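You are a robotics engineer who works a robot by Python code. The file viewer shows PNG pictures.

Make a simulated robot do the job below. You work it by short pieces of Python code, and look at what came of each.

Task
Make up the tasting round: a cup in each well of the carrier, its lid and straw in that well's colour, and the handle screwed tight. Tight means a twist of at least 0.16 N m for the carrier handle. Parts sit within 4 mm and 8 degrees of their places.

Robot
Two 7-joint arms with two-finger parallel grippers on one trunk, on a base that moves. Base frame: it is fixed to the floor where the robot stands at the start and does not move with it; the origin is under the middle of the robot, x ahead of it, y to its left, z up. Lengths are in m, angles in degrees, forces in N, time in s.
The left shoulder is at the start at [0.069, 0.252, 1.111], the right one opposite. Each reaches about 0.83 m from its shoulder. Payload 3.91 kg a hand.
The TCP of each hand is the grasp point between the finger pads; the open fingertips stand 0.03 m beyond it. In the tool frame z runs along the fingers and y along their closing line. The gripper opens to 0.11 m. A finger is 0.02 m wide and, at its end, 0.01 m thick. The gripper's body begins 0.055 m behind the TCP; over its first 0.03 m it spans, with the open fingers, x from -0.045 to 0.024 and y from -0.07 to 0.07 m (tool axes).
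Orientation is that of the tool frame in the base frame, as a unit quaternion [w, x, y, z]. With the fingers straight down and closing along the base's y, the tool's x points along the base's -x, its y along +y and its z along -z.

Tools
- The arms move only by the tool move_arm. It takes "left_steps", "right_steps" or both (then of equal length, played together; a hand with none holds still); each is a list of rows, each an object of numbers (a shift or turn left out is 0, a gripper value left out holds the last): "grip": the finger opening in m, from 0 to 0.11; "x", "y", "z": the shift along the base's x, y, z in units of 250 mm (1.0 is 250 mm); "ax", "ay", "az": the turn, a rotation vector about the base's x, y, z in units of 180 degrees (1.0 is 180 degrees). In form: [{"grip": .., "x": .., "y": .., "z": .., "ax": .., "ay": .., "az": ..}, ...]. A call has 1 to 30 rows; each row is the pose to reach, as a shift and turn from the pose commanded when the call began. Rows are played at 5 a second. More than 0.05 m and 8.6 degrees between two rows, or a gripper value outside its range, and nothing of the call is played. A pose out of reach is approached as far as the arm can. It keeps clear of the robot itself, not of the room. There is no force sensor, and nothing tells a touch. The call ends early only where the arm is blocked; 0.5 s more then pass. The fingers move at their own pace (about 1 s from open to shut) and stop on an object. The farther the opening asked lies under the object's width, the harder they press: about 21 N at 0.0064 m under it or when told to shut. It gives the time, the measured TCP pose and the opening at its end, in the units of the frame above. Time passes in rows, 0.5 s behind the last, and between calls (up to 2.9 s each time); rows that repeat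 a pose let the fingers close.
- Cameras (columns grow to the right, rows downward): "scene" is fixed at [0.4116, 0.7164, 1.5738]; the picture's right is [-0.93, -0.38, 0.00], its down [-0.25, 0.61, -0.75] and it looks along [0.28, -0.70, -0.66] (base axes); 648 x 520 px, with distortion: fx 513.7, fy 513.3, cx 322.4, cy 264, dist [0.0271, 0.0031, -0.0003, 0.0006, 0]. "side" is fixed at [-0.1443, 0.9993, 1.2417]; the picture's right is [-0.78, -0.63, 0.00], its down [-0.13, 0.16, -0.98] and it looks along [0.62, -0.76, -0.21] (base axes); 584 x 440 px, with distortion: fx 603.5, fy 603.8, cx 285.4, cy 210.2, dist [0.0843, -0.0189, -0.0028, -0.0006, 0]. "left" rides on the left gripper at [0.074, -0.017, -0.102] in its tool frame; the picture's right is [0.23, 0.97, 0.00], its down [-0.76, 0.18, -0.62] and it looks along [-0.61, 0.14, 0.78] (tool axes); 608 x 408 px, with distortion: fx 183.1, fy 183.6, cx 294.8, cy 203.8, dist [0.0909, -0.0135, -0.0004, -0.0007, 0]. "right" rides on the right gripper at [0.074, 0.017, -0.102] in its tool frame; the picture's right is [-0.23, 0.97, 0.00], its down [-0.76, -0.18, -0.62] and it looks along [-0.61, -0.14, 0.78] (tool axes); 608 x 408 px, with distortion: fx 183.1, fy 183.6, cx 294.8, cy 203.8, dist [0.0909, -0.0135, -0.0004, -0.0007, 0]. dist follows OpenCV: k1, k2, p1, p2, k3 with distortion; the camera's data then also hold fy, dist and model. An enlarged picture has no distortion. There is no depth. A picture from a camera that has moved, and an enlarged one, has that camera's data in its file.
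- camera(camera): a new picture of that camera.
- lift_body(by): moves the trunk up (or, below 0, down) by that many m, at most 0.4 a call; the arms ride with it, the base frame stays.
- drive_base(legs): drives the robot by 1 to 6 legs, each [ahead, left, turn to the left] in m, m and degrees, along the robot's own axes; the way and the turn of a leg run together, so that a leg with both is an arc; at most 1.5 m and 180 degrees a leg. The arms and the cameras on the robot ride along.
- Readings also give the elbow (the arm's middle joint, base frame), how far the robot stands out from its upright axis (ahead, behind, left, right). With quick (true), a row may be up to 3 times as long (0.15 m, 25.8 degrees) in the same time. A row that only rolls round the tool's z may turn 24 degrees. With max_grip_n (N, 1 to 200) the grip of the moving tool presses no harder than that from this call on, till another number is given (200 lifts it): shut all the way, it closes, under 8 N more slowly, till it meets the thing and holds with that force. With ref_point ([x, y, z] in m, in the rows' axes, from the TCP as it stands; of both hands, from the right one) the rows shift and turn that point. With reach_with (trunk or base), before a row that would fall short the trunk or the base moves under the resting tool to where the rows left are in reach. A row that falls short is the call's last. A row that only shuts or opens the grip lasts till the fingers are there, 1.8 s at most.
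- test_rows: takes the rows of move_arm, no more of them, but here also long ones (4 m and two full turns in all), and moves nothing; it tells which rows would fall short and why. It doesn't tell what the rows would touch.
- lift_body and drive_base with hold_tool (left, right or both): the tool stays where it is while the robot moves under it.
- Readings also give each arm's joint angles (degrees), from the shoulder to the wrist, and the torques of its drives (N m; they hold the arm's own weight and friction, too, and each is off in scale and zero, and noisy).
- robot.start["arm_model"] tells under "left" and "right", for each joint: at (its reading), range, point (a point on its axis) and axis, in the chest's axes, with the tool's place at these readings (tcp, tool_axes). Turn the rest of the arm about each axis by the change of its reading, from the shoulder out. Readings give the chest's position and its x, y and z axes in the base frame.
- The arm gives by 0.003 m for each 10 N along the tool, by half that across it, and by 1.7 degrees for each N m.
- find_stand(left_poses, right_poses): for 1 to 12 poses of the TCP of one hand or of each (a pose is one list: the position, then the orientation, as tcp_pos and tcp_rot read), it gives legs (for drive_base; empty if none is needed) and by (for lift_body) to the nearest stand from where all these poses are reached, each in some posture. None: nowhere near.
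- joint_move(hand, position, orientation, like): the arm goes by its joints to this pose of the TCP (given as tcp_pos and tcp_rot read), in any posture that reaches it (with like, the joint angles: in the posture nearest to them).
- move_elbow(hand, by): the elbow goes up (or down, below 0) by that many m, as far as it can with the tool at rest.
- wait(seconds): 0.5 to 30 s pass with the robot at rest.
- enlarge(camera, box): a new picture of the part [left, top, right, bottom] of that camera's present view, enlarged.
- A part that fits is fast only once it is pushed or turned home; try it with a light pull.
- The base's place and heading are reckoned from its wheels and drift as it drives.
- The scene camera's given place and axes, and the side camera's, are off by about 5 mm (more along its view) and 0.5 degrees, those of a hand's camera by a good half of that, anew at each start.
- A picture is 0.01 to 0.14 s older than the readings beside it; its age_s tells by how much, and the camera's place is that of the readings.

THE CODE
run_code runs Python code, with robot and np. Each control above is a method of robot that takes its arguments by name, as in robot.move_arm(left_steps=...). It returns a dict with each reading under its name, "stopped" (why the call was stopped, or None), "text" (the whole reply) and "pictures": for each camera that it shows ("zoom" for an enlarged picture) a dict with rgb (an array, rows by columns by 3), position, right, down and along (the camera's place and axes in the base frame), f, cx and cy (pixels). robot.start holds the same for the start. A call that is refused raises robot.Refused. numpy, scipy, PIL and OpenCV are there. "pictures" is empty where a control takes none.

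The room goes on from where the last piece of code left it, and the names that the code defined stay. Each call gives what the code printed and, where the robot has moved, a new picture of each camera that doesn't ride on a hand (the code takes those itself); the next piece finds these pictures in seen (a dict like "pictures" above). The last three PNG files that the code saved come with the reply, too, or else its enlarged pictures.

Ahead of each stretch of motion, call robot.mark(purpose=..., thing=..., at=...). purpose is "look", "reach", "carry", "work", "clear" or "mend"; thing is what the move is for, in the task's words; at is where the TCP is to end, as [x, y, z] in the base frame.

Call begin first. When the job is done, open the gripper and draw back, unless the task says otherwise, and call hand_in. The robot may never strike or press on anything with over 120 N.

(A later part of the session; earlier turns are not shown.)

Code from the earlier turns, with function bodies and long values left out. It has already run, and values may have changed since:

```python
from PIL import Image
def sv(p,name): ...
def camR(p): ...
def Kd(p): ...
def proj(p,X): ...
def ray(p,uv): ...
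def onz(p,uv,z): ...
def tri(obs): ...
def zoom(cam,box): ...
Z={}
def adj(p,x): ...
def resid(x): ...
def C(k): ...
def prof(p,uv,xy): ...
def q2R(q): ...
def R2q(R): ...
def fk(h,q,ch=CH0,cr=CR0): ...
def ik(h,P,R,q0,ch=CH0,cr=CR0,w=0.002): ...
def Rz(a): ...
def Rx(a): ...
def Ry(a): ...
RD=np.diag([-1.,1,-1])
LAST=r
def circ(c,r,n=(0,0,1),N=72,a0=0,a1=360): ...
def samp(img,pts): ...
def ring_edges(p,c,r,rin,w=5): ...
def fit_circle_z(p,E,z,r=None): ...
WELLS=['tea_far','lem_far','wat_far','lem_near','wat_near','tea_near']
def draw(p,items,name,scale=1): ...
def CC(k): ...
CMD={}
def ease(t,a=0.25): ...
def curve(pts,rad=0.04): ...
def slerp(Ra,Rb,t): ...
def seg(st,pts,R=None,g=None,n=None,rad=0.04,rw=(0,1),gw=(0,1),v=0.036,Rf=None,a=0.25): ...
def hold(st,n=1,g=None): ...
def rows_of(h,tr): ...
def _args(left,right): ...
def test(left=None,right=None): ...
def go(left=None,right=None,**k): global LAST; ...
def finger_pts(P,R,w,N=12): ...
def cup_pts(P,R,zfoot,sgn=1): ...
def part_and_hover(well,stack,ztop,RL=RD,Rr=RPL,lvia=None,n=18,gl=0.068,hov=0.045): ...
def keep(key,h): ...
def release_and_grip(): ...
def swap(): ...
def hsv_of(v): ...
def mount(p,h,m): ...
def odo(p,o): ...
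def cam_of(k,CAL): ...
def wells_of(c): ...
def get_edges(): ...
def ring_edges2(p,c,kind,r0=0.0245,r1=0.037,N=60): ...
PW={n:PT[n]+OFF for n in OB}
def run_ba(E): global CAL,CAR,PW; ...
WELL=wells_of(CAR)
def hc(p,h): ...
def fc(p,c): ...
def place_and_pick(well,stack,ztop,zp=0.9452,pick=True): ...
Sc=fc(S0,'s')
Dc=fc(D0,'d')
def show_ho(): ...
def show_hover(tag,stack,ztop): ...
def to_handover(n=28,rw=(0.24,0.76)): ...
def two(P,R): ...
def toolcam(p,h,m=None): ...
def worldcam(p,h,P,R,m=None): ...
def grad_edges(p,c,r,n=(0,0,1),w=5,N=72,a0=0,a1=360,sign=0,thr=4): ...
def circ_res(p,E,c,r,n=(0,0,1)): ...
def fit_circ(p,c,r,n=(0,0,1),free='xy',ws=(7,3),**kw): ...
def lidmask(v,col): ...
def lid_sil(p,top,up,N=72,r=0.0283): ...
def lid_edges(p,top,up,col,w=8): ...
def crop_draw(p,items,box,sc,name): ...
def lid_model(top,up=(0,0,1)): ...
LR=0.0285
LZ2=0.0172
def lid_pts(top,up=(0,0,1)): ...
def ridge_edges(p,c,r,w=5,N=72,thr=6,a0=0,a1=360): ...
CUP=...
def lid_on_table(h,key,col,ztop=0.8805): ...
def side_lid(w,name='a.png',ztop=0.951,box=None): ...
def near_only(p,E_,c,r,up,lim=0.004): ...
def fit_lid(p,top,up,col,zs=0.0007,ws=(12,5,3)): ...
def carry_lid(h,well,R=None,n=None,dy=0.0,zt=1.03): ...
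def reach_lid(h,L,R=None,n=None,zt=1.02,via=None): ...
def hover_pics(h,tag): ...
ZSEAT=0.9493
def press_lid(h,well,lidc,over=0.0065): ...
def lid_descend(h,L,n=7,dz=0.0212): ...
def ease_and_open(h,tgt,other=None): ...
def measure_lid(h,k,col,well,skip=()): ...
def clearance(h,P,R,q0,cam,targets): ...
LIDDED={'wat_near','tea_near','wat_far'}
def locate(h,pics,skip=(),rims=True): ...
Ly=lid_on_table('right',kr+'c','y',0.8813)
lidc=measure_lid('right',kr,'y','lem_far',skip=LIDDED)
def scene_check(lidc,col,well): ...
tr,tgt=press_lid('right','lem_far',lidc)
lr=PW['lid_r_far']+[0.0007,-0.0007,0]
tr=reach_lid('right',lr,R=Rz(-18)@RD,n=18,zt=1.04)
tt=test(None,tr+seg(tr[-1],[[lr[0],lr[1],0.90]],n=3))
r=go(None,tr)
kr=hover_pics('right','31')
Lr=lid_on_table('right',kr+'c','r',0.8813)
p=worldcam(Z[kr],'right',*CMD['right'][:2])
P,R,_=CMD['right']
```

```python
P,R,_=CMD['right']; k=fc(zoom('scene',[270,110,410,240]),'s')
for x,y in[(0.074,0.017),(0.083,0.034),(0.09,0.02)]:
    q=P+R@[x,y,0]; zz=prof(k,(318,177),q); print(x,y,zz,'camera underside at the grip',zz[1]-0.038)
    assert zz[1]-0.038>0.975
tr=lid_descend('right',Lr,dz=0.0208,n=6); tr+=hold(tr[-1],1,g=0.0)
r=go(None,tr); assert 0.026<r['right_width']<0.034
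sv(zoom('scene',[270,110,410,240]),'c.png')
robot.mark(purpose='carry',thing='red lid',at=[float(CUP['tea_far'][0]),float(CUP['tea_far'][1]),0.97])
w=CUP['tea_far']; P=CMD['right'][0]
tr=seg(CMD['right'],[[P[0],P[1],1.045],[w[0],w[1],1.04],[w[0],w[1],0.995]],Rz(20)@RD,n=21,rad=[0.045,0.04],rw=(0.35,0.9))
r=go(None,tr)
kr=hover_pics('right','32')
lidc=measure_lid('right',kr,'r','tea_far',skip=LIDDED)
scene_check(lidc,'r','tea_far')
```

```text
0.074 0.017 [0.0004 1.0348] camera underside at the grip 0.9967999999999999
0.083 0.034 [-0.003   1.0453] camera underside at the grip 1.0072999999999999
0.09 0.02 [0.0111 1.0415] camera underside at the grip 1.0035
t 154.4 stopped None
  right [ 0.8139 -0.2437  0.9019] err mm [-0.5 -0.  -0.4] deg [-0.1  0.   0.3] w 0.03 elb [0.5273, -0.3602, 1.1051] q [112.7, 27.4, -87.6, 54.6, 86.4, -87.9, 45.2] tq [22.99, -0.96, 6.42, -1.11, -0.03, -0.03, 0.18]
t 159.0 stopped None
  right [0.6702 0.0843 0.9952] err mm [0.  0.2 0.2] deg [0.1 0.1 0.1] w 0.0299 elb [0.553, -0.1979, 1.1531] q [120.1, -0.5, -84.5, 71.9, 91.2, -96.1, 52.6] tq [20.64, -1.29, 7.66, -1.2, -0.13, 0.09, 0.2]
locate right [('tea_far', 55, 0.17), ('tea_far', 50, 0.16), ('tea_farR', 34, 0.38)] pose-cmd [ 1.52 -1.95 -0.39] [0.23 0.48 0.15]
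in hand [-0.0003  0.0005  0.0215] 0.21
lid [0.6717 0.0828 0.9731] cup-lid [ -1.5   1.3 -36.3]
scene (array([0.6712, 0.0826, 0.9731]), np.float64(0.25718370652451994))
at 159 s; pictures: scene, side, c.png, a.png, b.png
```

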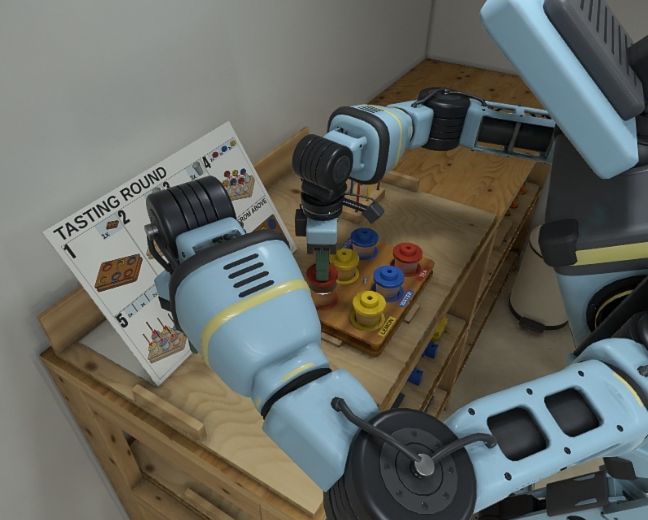

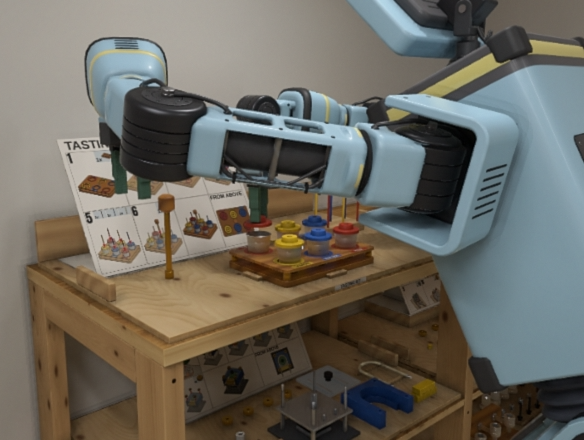

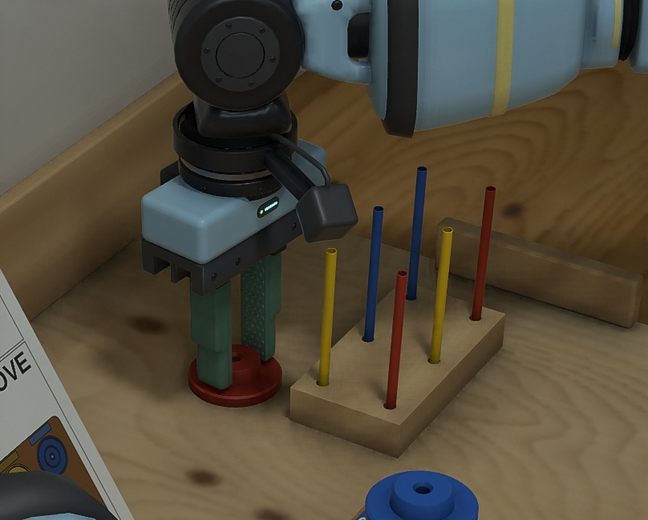

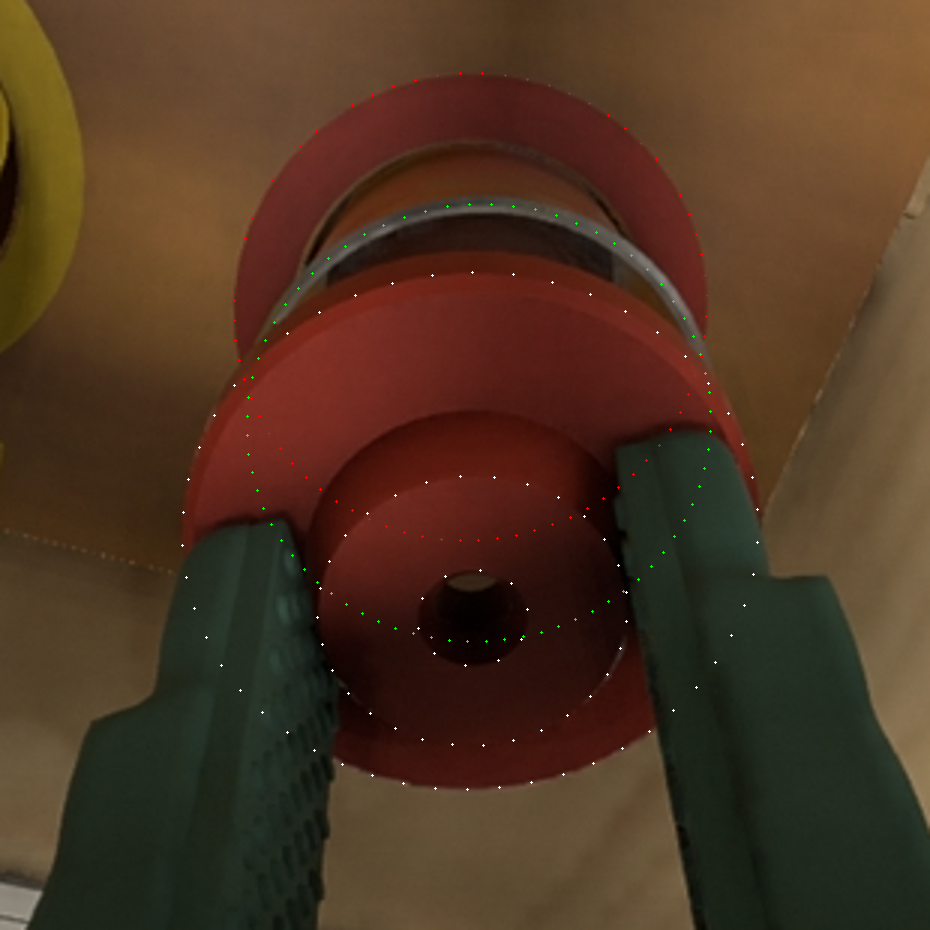

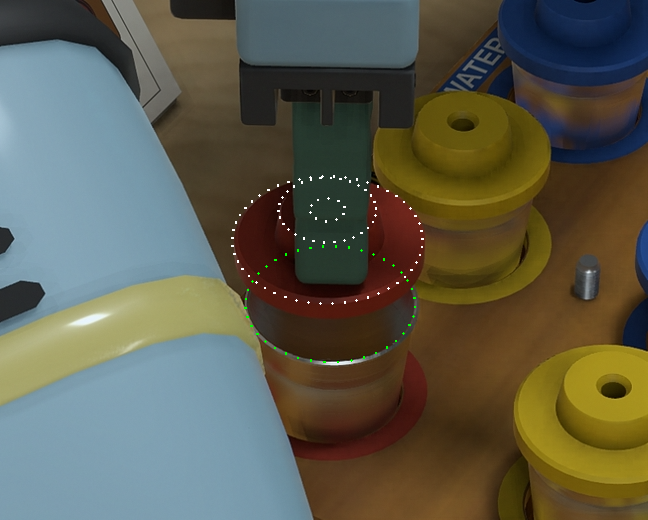

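```python
tr,tgt=press_lid('right','tea_far',np.array([0.6714,0.0827,0.9731]))
r=go(None,tr)
Z['d33']=side_lid('tea_far',ztop=ZSEAT)
scene_check(CUP['tea_far']*[1,1,0]+[0,0,ZSEAT],'r','tea_far')
```

```text
t 161.3 stopped None
  right [0.669 0.085 0.97 ] err mm [ 0.  -0.5  5.3] deg [ 0.  -0.1  0. ] w 0.0299 elb [0.5485, -0.2, 1.1399] q [117.8, -0.3, -85.6, 72.7, 89.1, -94.3, 53.0] tq [14.72, -1.08, 4.0, -1.0, 0.06, 0.16, 0.17]
scene (array([0.6694, 0.0844, 0.9493]), np.float64(0.25209212775366724))
at 161 s; pictures: scene, side, a.png, b.png
```

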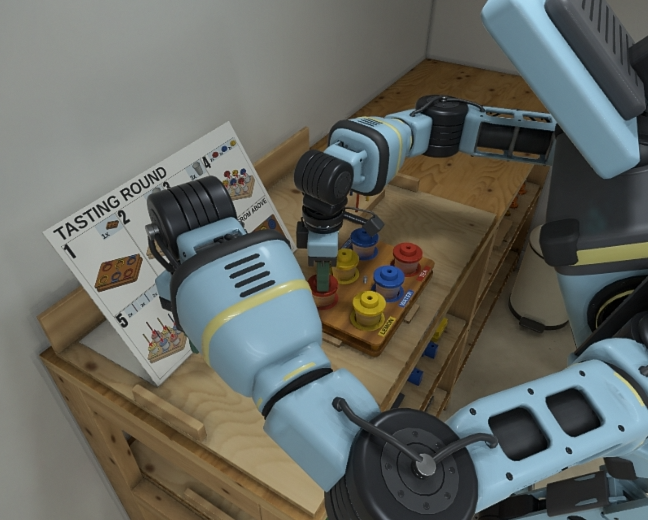

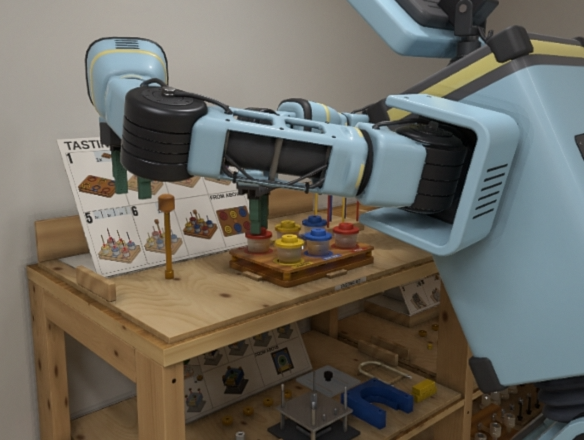

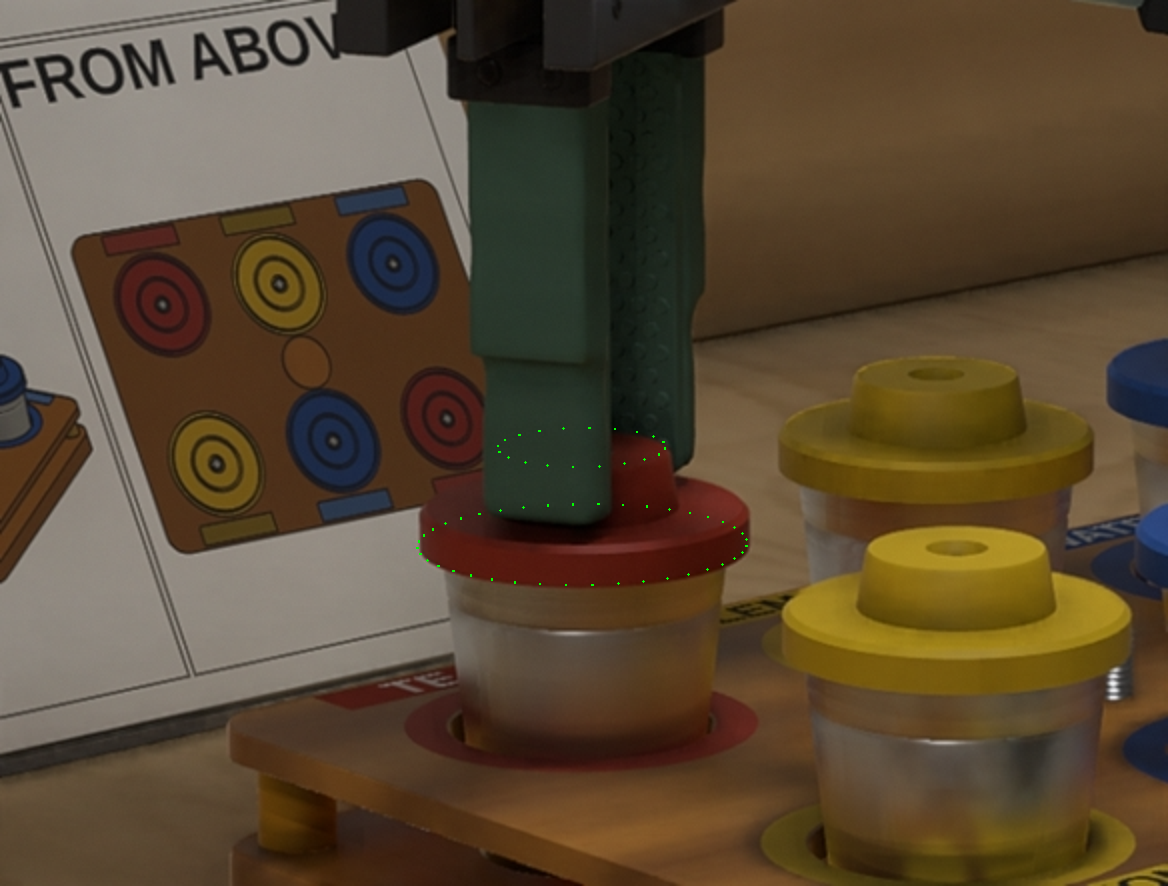

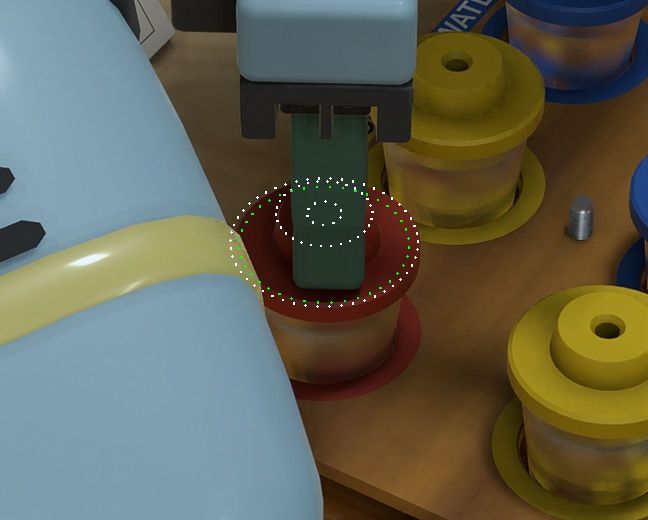

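```python
r=ease_and_open('right',tgt); LIDDED.add('tea_far')
RS=Rz(54)@RD
def straw_xy(n): return PW['sb_'+n]+[0.0004,-0.0003,0]
ZG=0.9766   # TCP 2 mm under the straw's top
def reach_straw(n,nrows=18,zt=1.05):
    s=straw_xy(n); P=CMD['right'][0]
    robot.mark(purpose='reach',thing={'r':'red','y':'yellow','b':'blue'}[n[0]]+' straw',at=[float(s[0]),float(s[1]),ZG])
    tr=seg(CMD['right'],[[P[0],P[1],zt],[s[0],s[1],zt+0.005],[s[0],s[1],ZG]],RS,g=0.028,n=nrows,rad=[0.02,0.04],rw=(0.15,0.7),gw=(0.25,0.7),a=0.3)
    return tr+hold(tr[-1],1)
r=go(None,reach_straw('r1',20,1.04))
sv(zoom('scene',[300,125,420,235]),'a.png'); sv(zoom('right',[205,70,390,220]),'b.png')
```

```text
t 162.4 stopped None
  right [0.6695 0.085  0.9714] err mm [ 0.5 -0.5 -0.3] deg [-0.   0.2  0.1] w 0.0458 elb [0.5526, -0.1983, 1.1376] q [117.8, -0.3, -85.4, 72.7, 89.3, -94.6, 53.0] tq [20.05, -1.38, 7.63, -1.18, -0.05, 0.03, 0.16]
t 166.7 stopped None
  right [ 0.7082 -0.2206  0.9765] err mm [ 0.3  0.8 -0.1] deg [-0.1  0.2  0.3] w 0.0279 elb [0.4846, -0.4328, 1.1282] q [116.2, 42.2, -82.1, 91.5, 89.3, -97.3, -5.0] tq [19.43, -0.57, 8.44, -1.0, -0.08, 0.08, 0.18]
at 167 s; pictures: scene, side, a.png, b.png
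```

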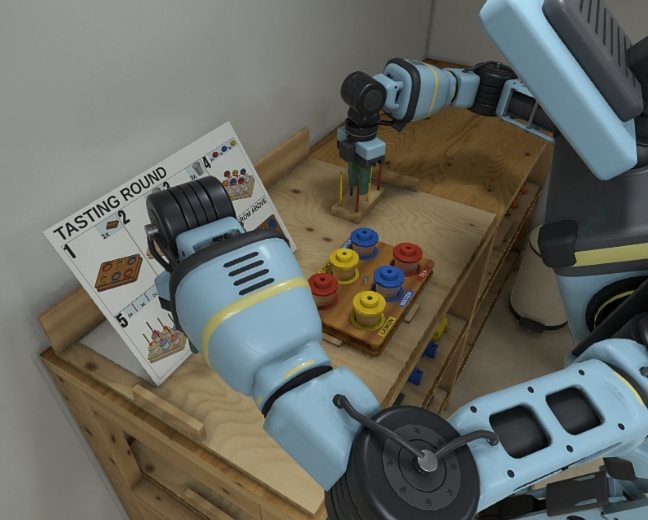

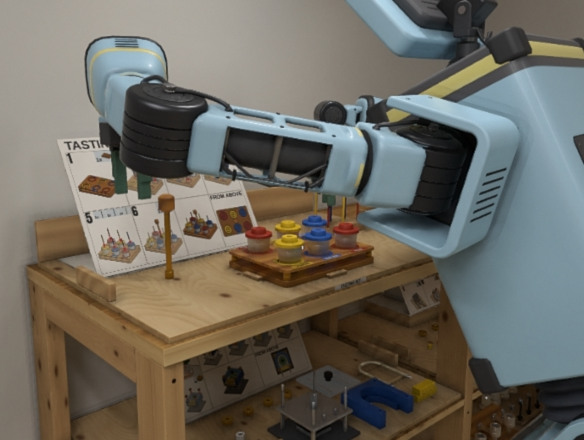

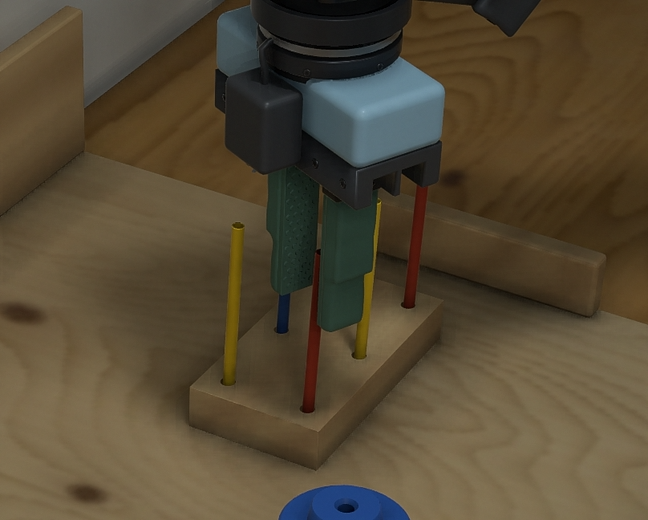

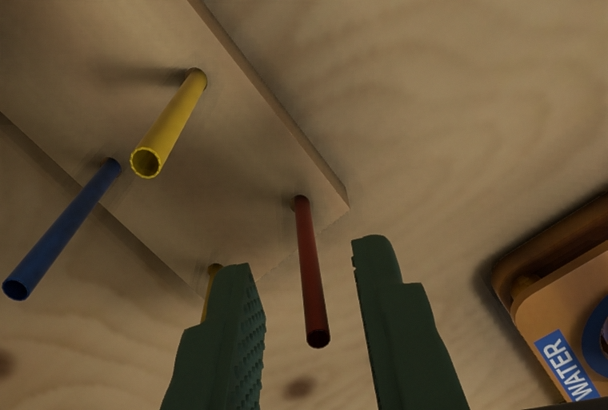

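```python
COL={'tea':'r','lem':'y','wat':'b'}
def measure_holes(ws=WELLS,show=True):
    out={}
    for w in ws:
        top=HOLE.get(w,CUP[w]*[1,1,0]+[0,0,ZSEAT])
        c=proj(Sc,top)[0]; p=fc(zoom('scene',[c[0]-54,c[1]-35,c[0]+54,c[1]+52]),'s')
        t,E_,m=fit_lid(p,top*[1,1,0]+[0,0,ZSEAT],[0,0,1],COL[w[:3]],0.00003,ws=(5,4,3)); out[w]=t
        print(w,t,'from well',((t-WELL[w])[:2]*1000).round(1),len(E_),round(m,2))
    return out
HOLE={}; HOLE=measure_holes()
p=fc(zoom('scene',[295,215,435,335]),'s'); draw(p,[(proj(p,lid_pts(HOLE[w])),'white') for w in WELLS],'a.png',2)
p=fc(zoom('side',[238,200,368,285]),'d'); draw(p,[(proj(p,np.r_[circ(HOLE[w],0.0145,N=24),circ(HOLE[w]-[0,0,LZ2],LR,N=40)]),'white') for w in WELLS],'b.png',2)
p=toolcam(zoom('right',[205,70,390,220]),'right'); print('straw top',onz(p,(318,339),-0.002),'base',onz(p,(301,203),0.0885))
```

```text
tea_far [0.6696 0.0839 0.9493] from well [-1.4 -0.1] 109 0.42
lem_far [0.6581 0.0011 0.9493] from well [ 0.5 -2.3] 120 0.48
wat_far [ 0.6434 -0.0772  0.9493] from well [-0.9  0.1] 116 0.41
lem_near [0.5761 0.0977 0.9493] from well [-0.5 -1.9] 119 0.37
wat_near [0.5641 0.0181 0.9493] from well [ 0.8 -0.8] 117 0.41
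tea_near [ 0.5496 -0.0624  0.9493] from well [-0.4 -0.7] 113 0.36
straw top [[ 0.0011  0.0031 -0.002 ]] base [[ 0.0008 -0.0005  0.0885]]
at 167 s; pictures: a.png, b.png
```

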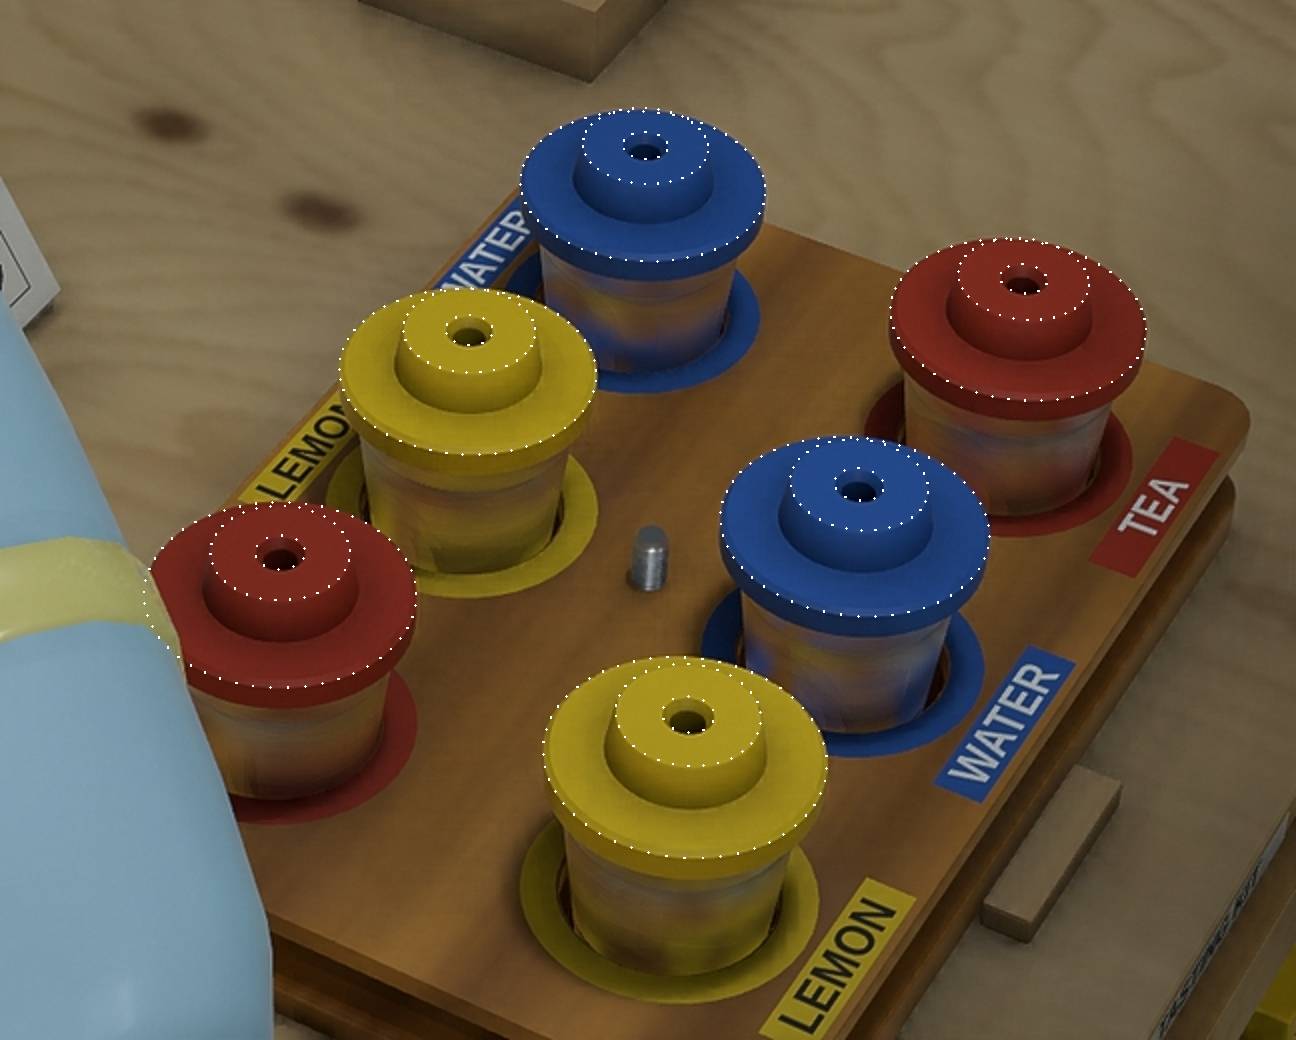

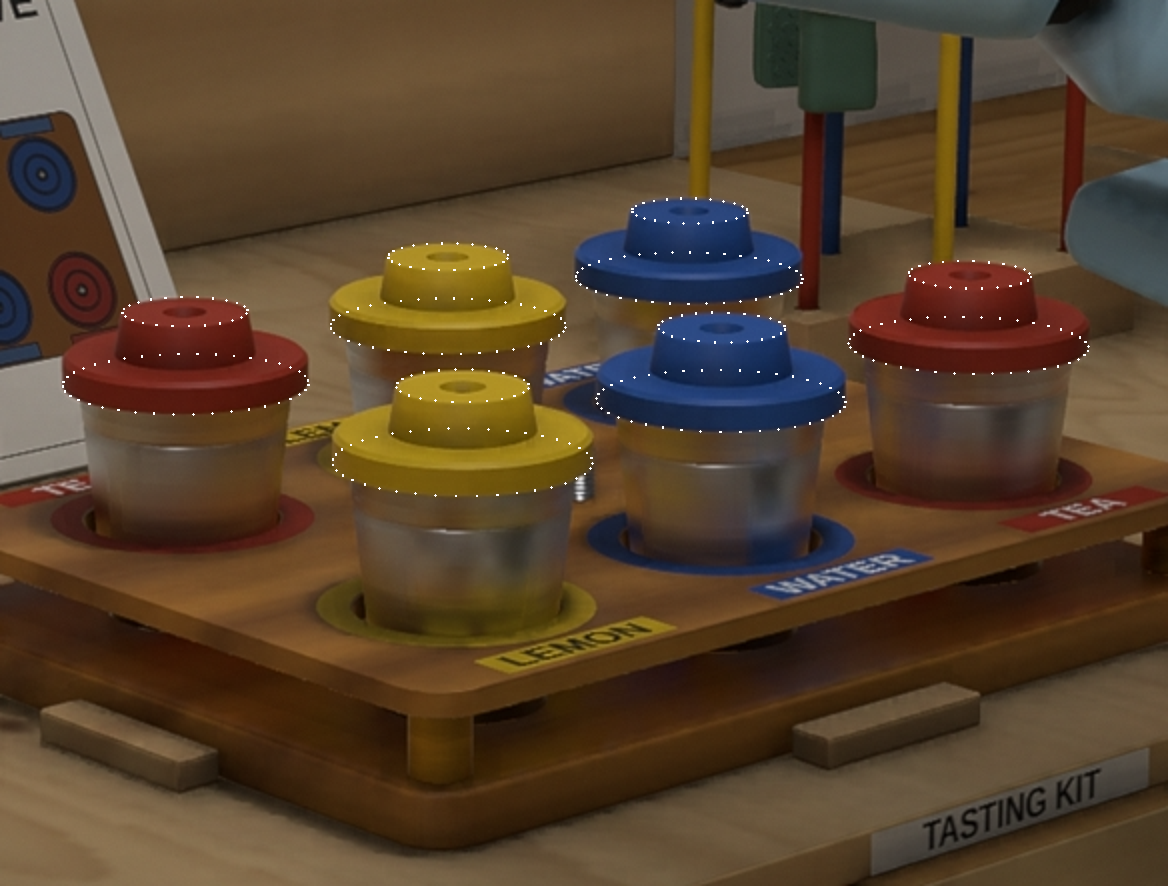

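```python
def grip_and_carry_straw(n,well,nrows=20,zh=1.075):
    r=go(None,hold(CMD['right'],1,g=0.0),max_grip_n=12); assert 0.002<r['right_width']<0.008
    w=HOLE[well]; P=CMD['right'][0]
    robot.mark(purpose='carry',thing={'r':'red','y':'yellow','b':'blue'}[n[0]]+' straw',at=[float(w[0]),float(w[1]),1.0])
    tr=seg(CMD['right'],[[P[0],P[1],1.092],[w[0],w[1],1.095],[w[0],w[1],zh]],n=nrows,rad=[0.055,0.02],a=0.3)
    return go(None,tr)
r=grip_and_carry_straw('r1','tea_far')
def straw_pics(tag,well):
    kr=hover_pics('right',tag); Z[kr+'t']=zoom('right',[247,95,349,163])
    c=proj(Sc,HOLE[well])[0]; Z['s'+tag]=zoom('scene',[c[0]-54,c[1]-60,c[0]+54,c[1]+27])
    c=proj(Dc,HOLE[well])[0]; Z['d'+tag]=zoom('side',[c[0]-48,c[1]-55,c[0]+49,c[1]+18]); return kr
kr=straw_pics('34','tea_far')
sv(Z[kr+'t'],'a.png'); sv(Z['s34'],'b.png'); sv(Z['d34'],'c.png')
```

```text
t 168.2 stopped None
  right [ 0.7084 -0.2208  0.9765] err mm [ 0.5  0.6 -0.1] deg [-0.3 -0.   0.3] w 0.005 elb [0.4846, -0.4328, 1.1282] q [116.2, 42.2, -82.1, 91.6, 89.2, -97.3, -5.0] tq [19.72, -0.91, 7.99, -0.87, -0.06, 0.06, 0.17]
t 172.5 stopped None
  right [0.6694 0.0836 1.0746] err mm [-0.2 -0.3 -0.4] deg [-0.1 -0.1  0.3] w 0.0052 elb [0.5435, -0.1883, 1.1905] q [126.5, -2.4, -78.7, 67.1, 94.4, -103.8, 16.8] tq [20.07, 0.85, 7.52, -1.52, -0.09, 0.04, 0.1]
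at 173 s; pictures: scene, side, a.png, b.png, c.png
```

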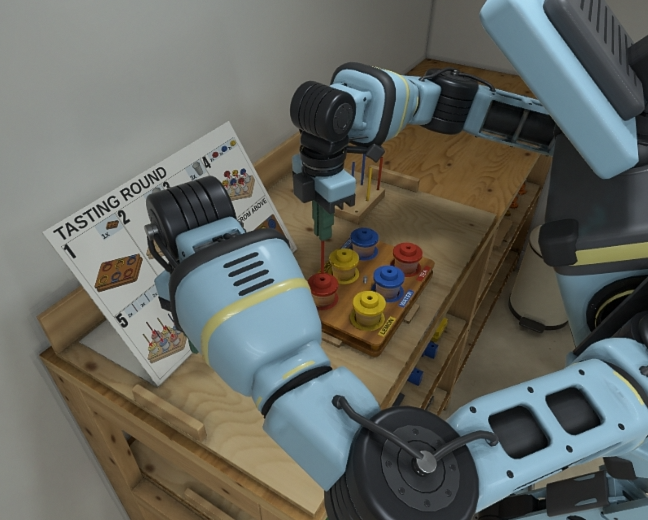

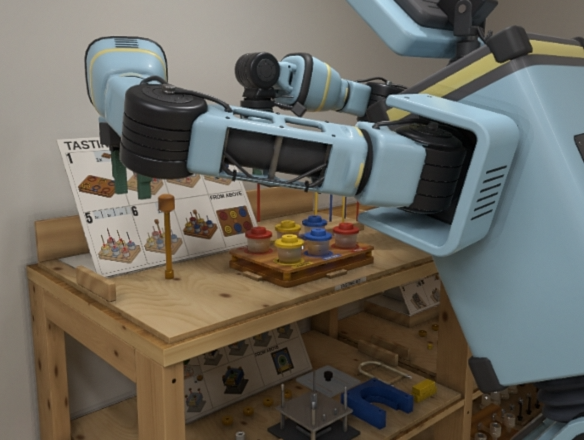

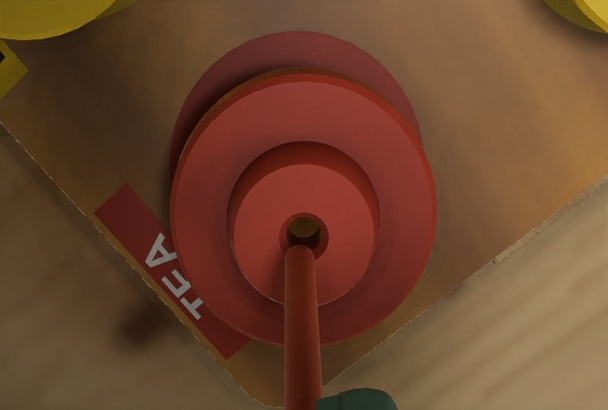

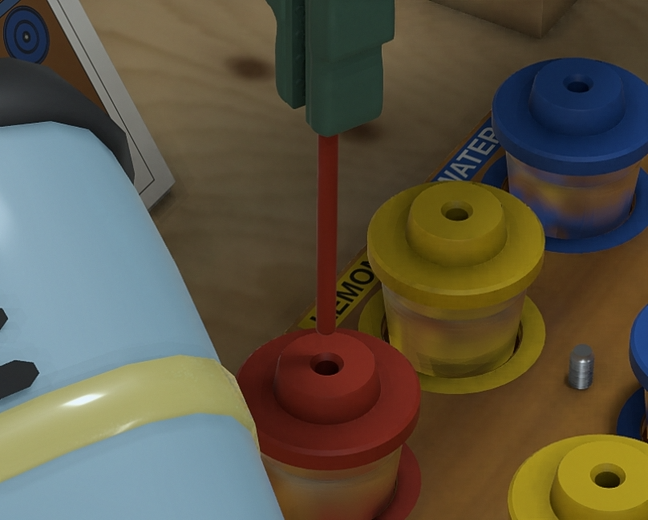

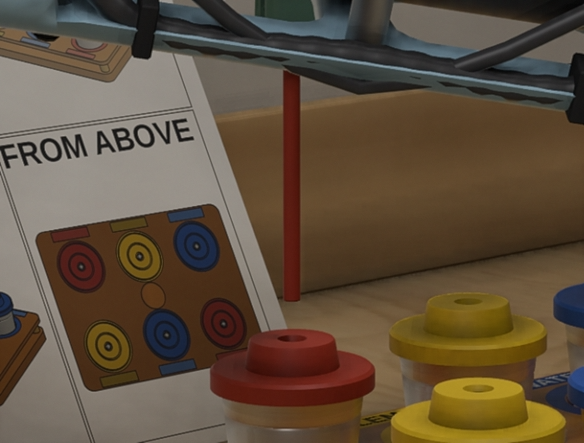

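```python
def tip_vs_hole(tag,col,well,tip_s,tip_d,tip_h):
    P,R,_=CMD['right']; R=q2R(LAST['right_tcp_rot'])
    ps=fc(Z['s'+tag],'s'); pd=fc(Z['d'+tag],'d'); ph=worldcam(Z['R'+tag+'t'],'right',P,R)
    hole,_,m=fit_lid(ps,HOLE[well]*[1,1,0]+[0,0,0.9498],[0,0,1],col,0.00003,ws=(5,3))
    hh,_,m2=fit_lid(ph,hole,[0,0,1],col,0.0005,ws=(10,6,4,3)); print('hole',hole,'seen by hand',((hh-hole)*1000).round(1),round(m,2),round(m2,2))
    ph['position']=ph['position']+(hole-hh)
    obs=[(p,uv) for p,uv in((ps,tip_s),(pd,tip_d),(ph,tip_h)) if uv is not None]
    tip,res=tri(obs); print('tip',tip,res,'hole-tip',((hole-tip)*1000).round(2),'tip in tool',R.T@(tip-P-(hole-hh)))
    ims=[]
    for p in(ph,ps,pd):
        c=proj(p,(tip+hole)/2)[0].astype(int)
        crop_draw(p,[(proj(p,circ(tip,0.003,N=16)),'lime'),(proj(p,circ(hole,0.0052,N=20)),'white')],(c[0]-50,c[1]-50,c[0]+50,c[1]+50),4,'t.png'); ims.append(np.array(Image.open('t.png')))
    Image.fromarray(np.concatenate(ims,1)).save('a.png'); import os; os.remove('t.png')
    return tip,hole
tip,hole=tip_vs_hole('34','r','tea_far',(326,329),(292,299.5),(300.5,259.5))
```

```text
hole [0.6694 0.0843 0.9498] seen by hand [-0.8  0.1  0.6] 0.44 0.22
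tip [0.6698 0.0838 0.9628] [0.0001 0.0001 0.0001] hole-tip [ -0.39   0.58 -13.  ] tip in tool [0.0002 0.0007 0.1116]
at 173 s; pictures: a.png
```

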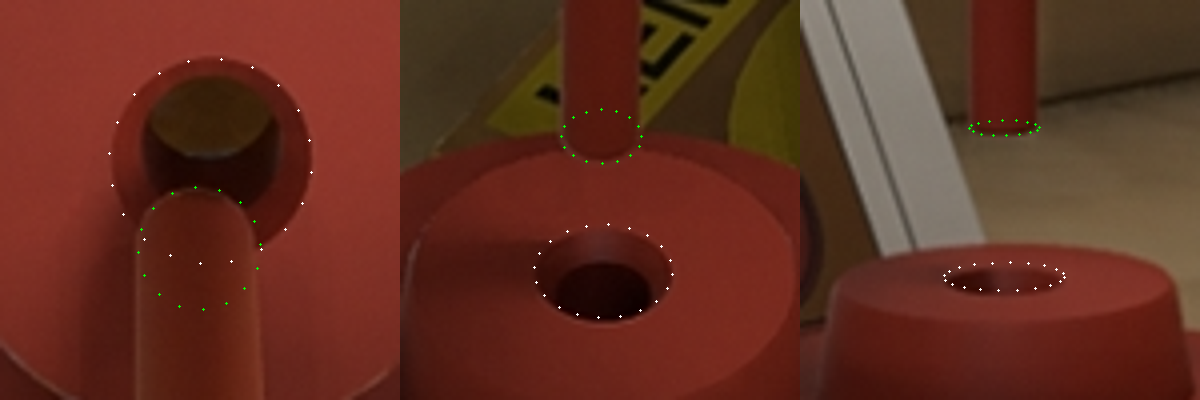

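```python
def insert_straw(tip,hole,ztip,n=12):
    d=hole-tip; P=CMD['right'][0]; tgt=P+[d[0],d[1],ztip-tip[2]]
    robot.mark(purpose='work',thing='straw, into the lid',at=tgt.tolist())
    tr=seg(CMD['right'],[P+[d[0],d[1],-0.005],tgt],n=n,a=0.42,rad=0.002)
    return tr+hold(tr[-1],1)
r=go(None,insert_straw(tip,hole,0.8885))
def straw_after(well):
    c=proj(Dc,HOLE[well])[0]; sv(zoom('side',[c[0]-48,c[1]-45,c[0]+49,c[1]+28]),'b.png')
    k=zoom('right',[230,110,370,220]); sv(k,'a.png'); return k
k=straw_after('tea_far')
p=toolcam(Z['R34c'],'right'); sv(Z['R34c'],'c.png')
```

```text
t 175.2 stopped None
  right [0.6688 0.0847 1.0013] err mm [-0.4  0.2  0.6] deg [-0.1 -0.1  0.3] w 0.0052 elb [0.5533, -0.1967, 1.1465] q [119.2, -0.8, -81.8, 71.9, 89.2, -98.5, 18.6] tq [19.96, -1.01, 7.54, -1.51, -0.07, 0.0, 0.1]
at 175 s; pictures: scene, side, b.png, a.png, c.png
```

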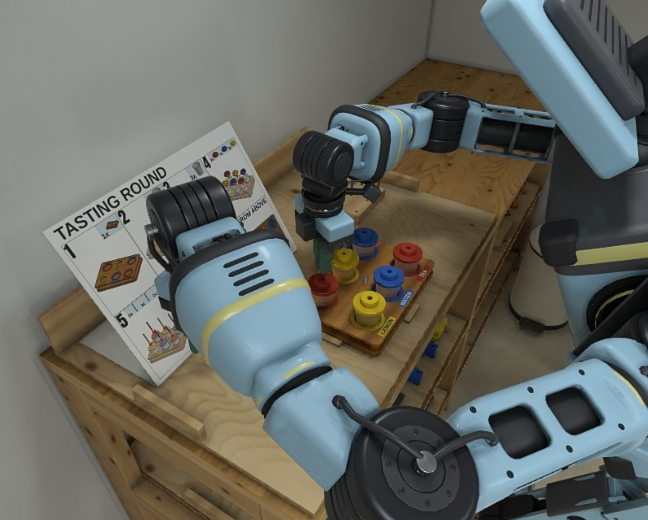

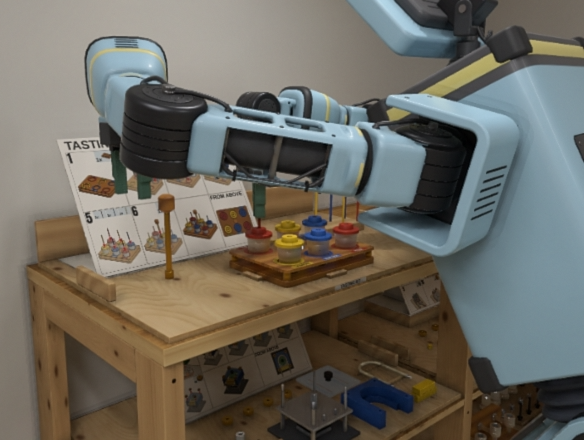

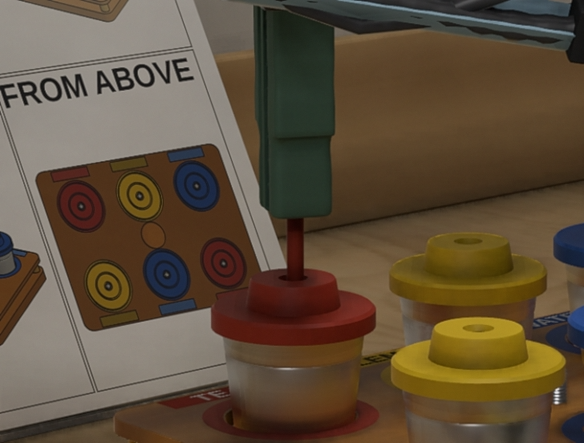

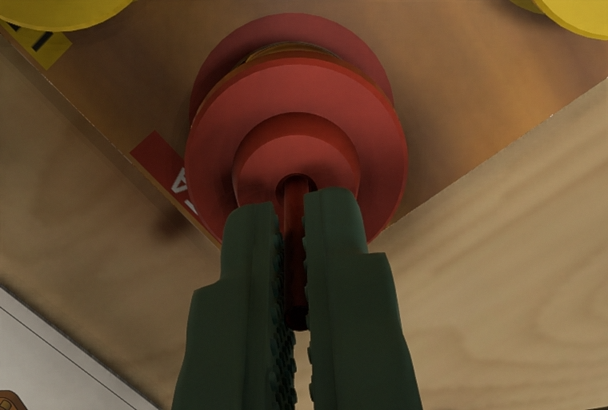

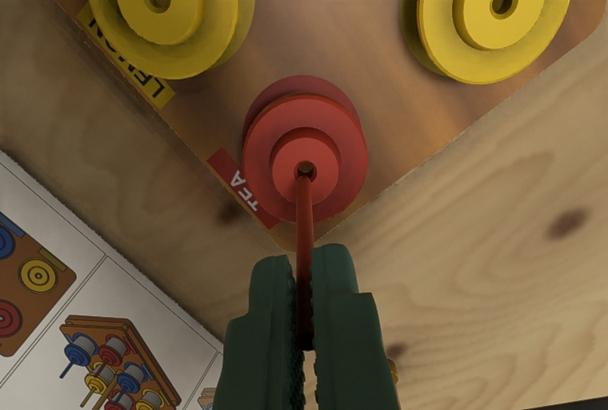

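```python
tr=seg(CMD['right'],[CMD['right'][0]-[0,0,0.004]],n=2); tr+=hold(tr[-1],1)
r=go(None,tr); k=straw_after('tea_far')
```

```text
t 175.9 stopped None
  right [0.6691 0.0843 0.9999] err mm [-0.1 -0.2  3.2] deg [-0.2 -0.1  0.3] w 0.0052 elb [0.5533, -0.1967, 1.1465] q [119.0, -0.8, -81.8, 71.9, 89.1, -98.4, 18.6] tq [16.56, -0.99, 5.27, -0.83, -0.06, 0.1, 0.19]
at 176 s; pictures: scene, side, b.png, a.png
```

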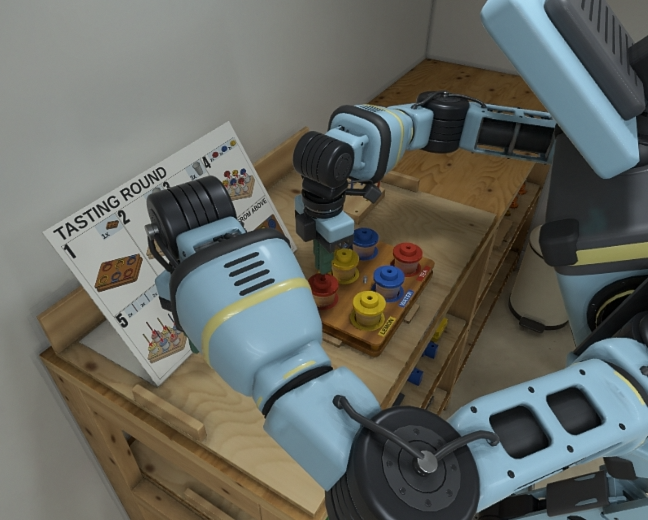

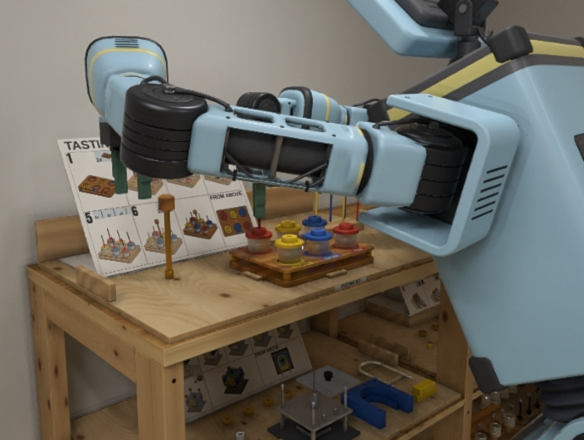

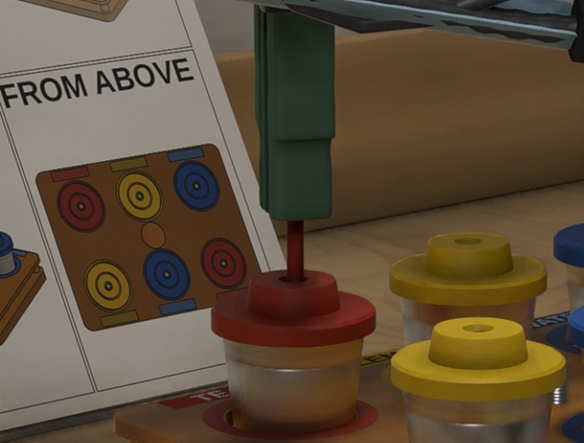

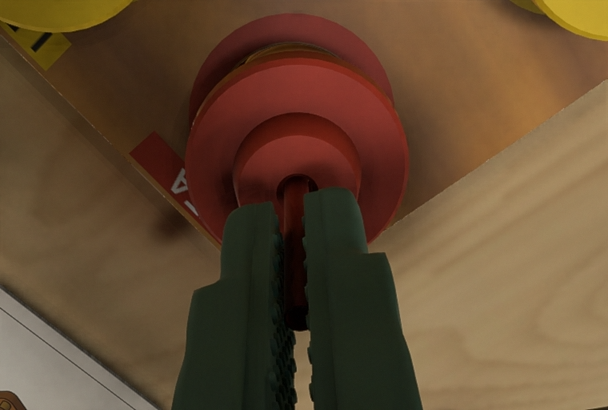

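```python
def let_go_straw():
    robot.mark(purpose='clear',thing='straw',at=(CMD['right'][0]+[0,0,0.06]).tolist())
    return go(None,hold(CMD['right'],1,g=0.028))
let_go_straw()
r=go(None,reach_straw('y1',20,1.062))
sv(zoom('right',[205,70,390,220]),'c.png')
p=fc(zoom('side',[238,185,368,280]),'d'); draw(p,[(proj(p,circ(HOLE['tea_far']*[1,1,0]+[0,0,1.0015],0.003,N=12)),'lime')],'b.png',1)
```

```text
t 176.6 stopped None
  right [0.6686 0.0845 0.9968] err mm [-0.6  0.   0.1] deg [-0.2 -0.1  0.3] w 0.0279 elb [0.5495, -0.197, 1.1428] q [118.7, -0.7, -82.1, 72.2, 88.8, -98.1, 18.8] tq [20.31, -0.49, 7.58, -0.77, 0.0, 0.03, 0.15]
t 180.8 stopped None
  right [ 0.7517 -0.2288  0.9757] err mm [-0.6 -0.2 -0.9] deg [-0.2 -0.1  0.3] w 0.0279 elb [0.5026, -0.4089, 1.135] q [117.6, 37.2, -84.2, 78.6, 88.8, -95.9, -12.8] tq [21.1, -0.85, 7.99, -0.94, -0.09, 0.1, 0.18]
at 181 s; pictures: scene, side, c.png, b.png
```

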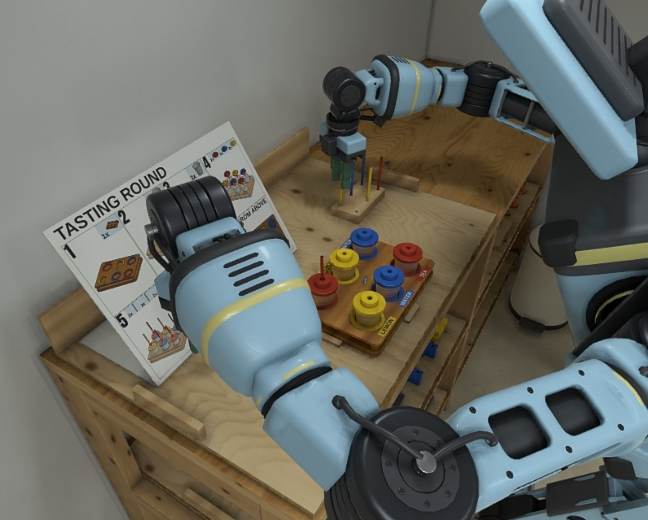

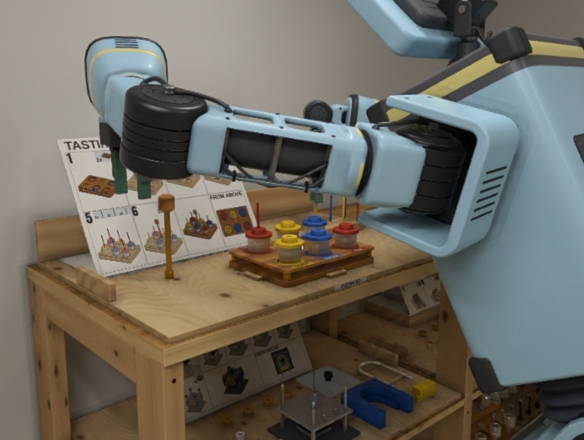

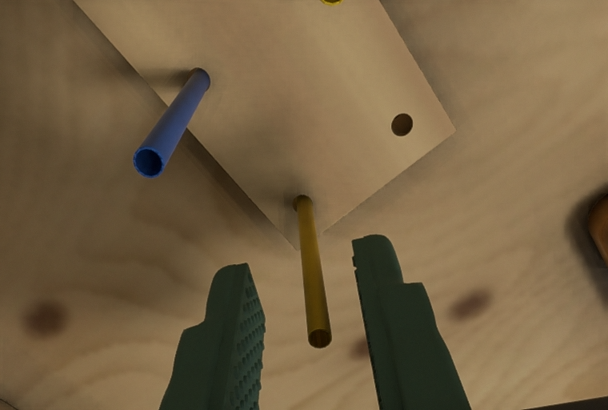

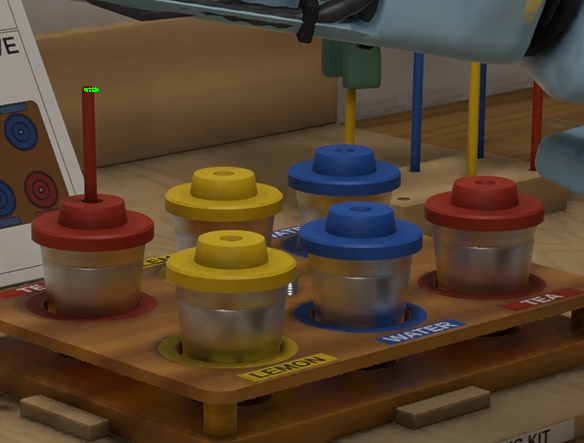

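```python
r=grip_and_carry_straw('y1','lem_near',21)
kr=straw_pics('35','lem_near')
def straw_view(tag,well):
    P,R,_=CMD['right']; t=P+R@[0.0002,0.0007,0.1116]
    for p,n in((worldcam(Z['R'+tag+'t'],'right',P,R),'a'),(fc(Z['s'+tag],'s'),'b'),(fc(Z['d'+tag],'d'),'c')):
        print(n,'predicted tip',proj(p,t)[0].round(1)); sv(p,n+'.png')
straw_view('35','lem_near')
```

```text
t 182.6 stopped None
  right [ 0.753  -0.2299  0.9759] err mm [ 0.7 -1.3 -0.7] deg [-0.2 -0.1  0.3] w 0.005 elb [0.5019, -0.4069, 1.135] q [117.6, 37.1, -84.2, 78.4, 88.8, -95.9, -12.9] tq [20.99, -1.27, 8.18, -1.21, -0.01, 0.04, 0.12]
t 187.2 stopped None
  right [0.5761 0.0981 1.074 ] err mm [-0.   0.4 -1. ] deg [-0.2 -0.1  0.3] w 0.005 elb [0.5414, -0.2024, 1.2221] q [132.1, 0.7, -84.0, 87.7, 104.6, -96.8, 34.5] tq [17.94, 0.36, 7.77, -3.26, -0.06, 0.03, 0.11]
a predicted tip [300.5 260. ]
b predicted tip [332.5 327. ]
c predicted tip [292.9 291.7]
at 187 s; pictures: scene, side, a.png, b.png, c.png
```

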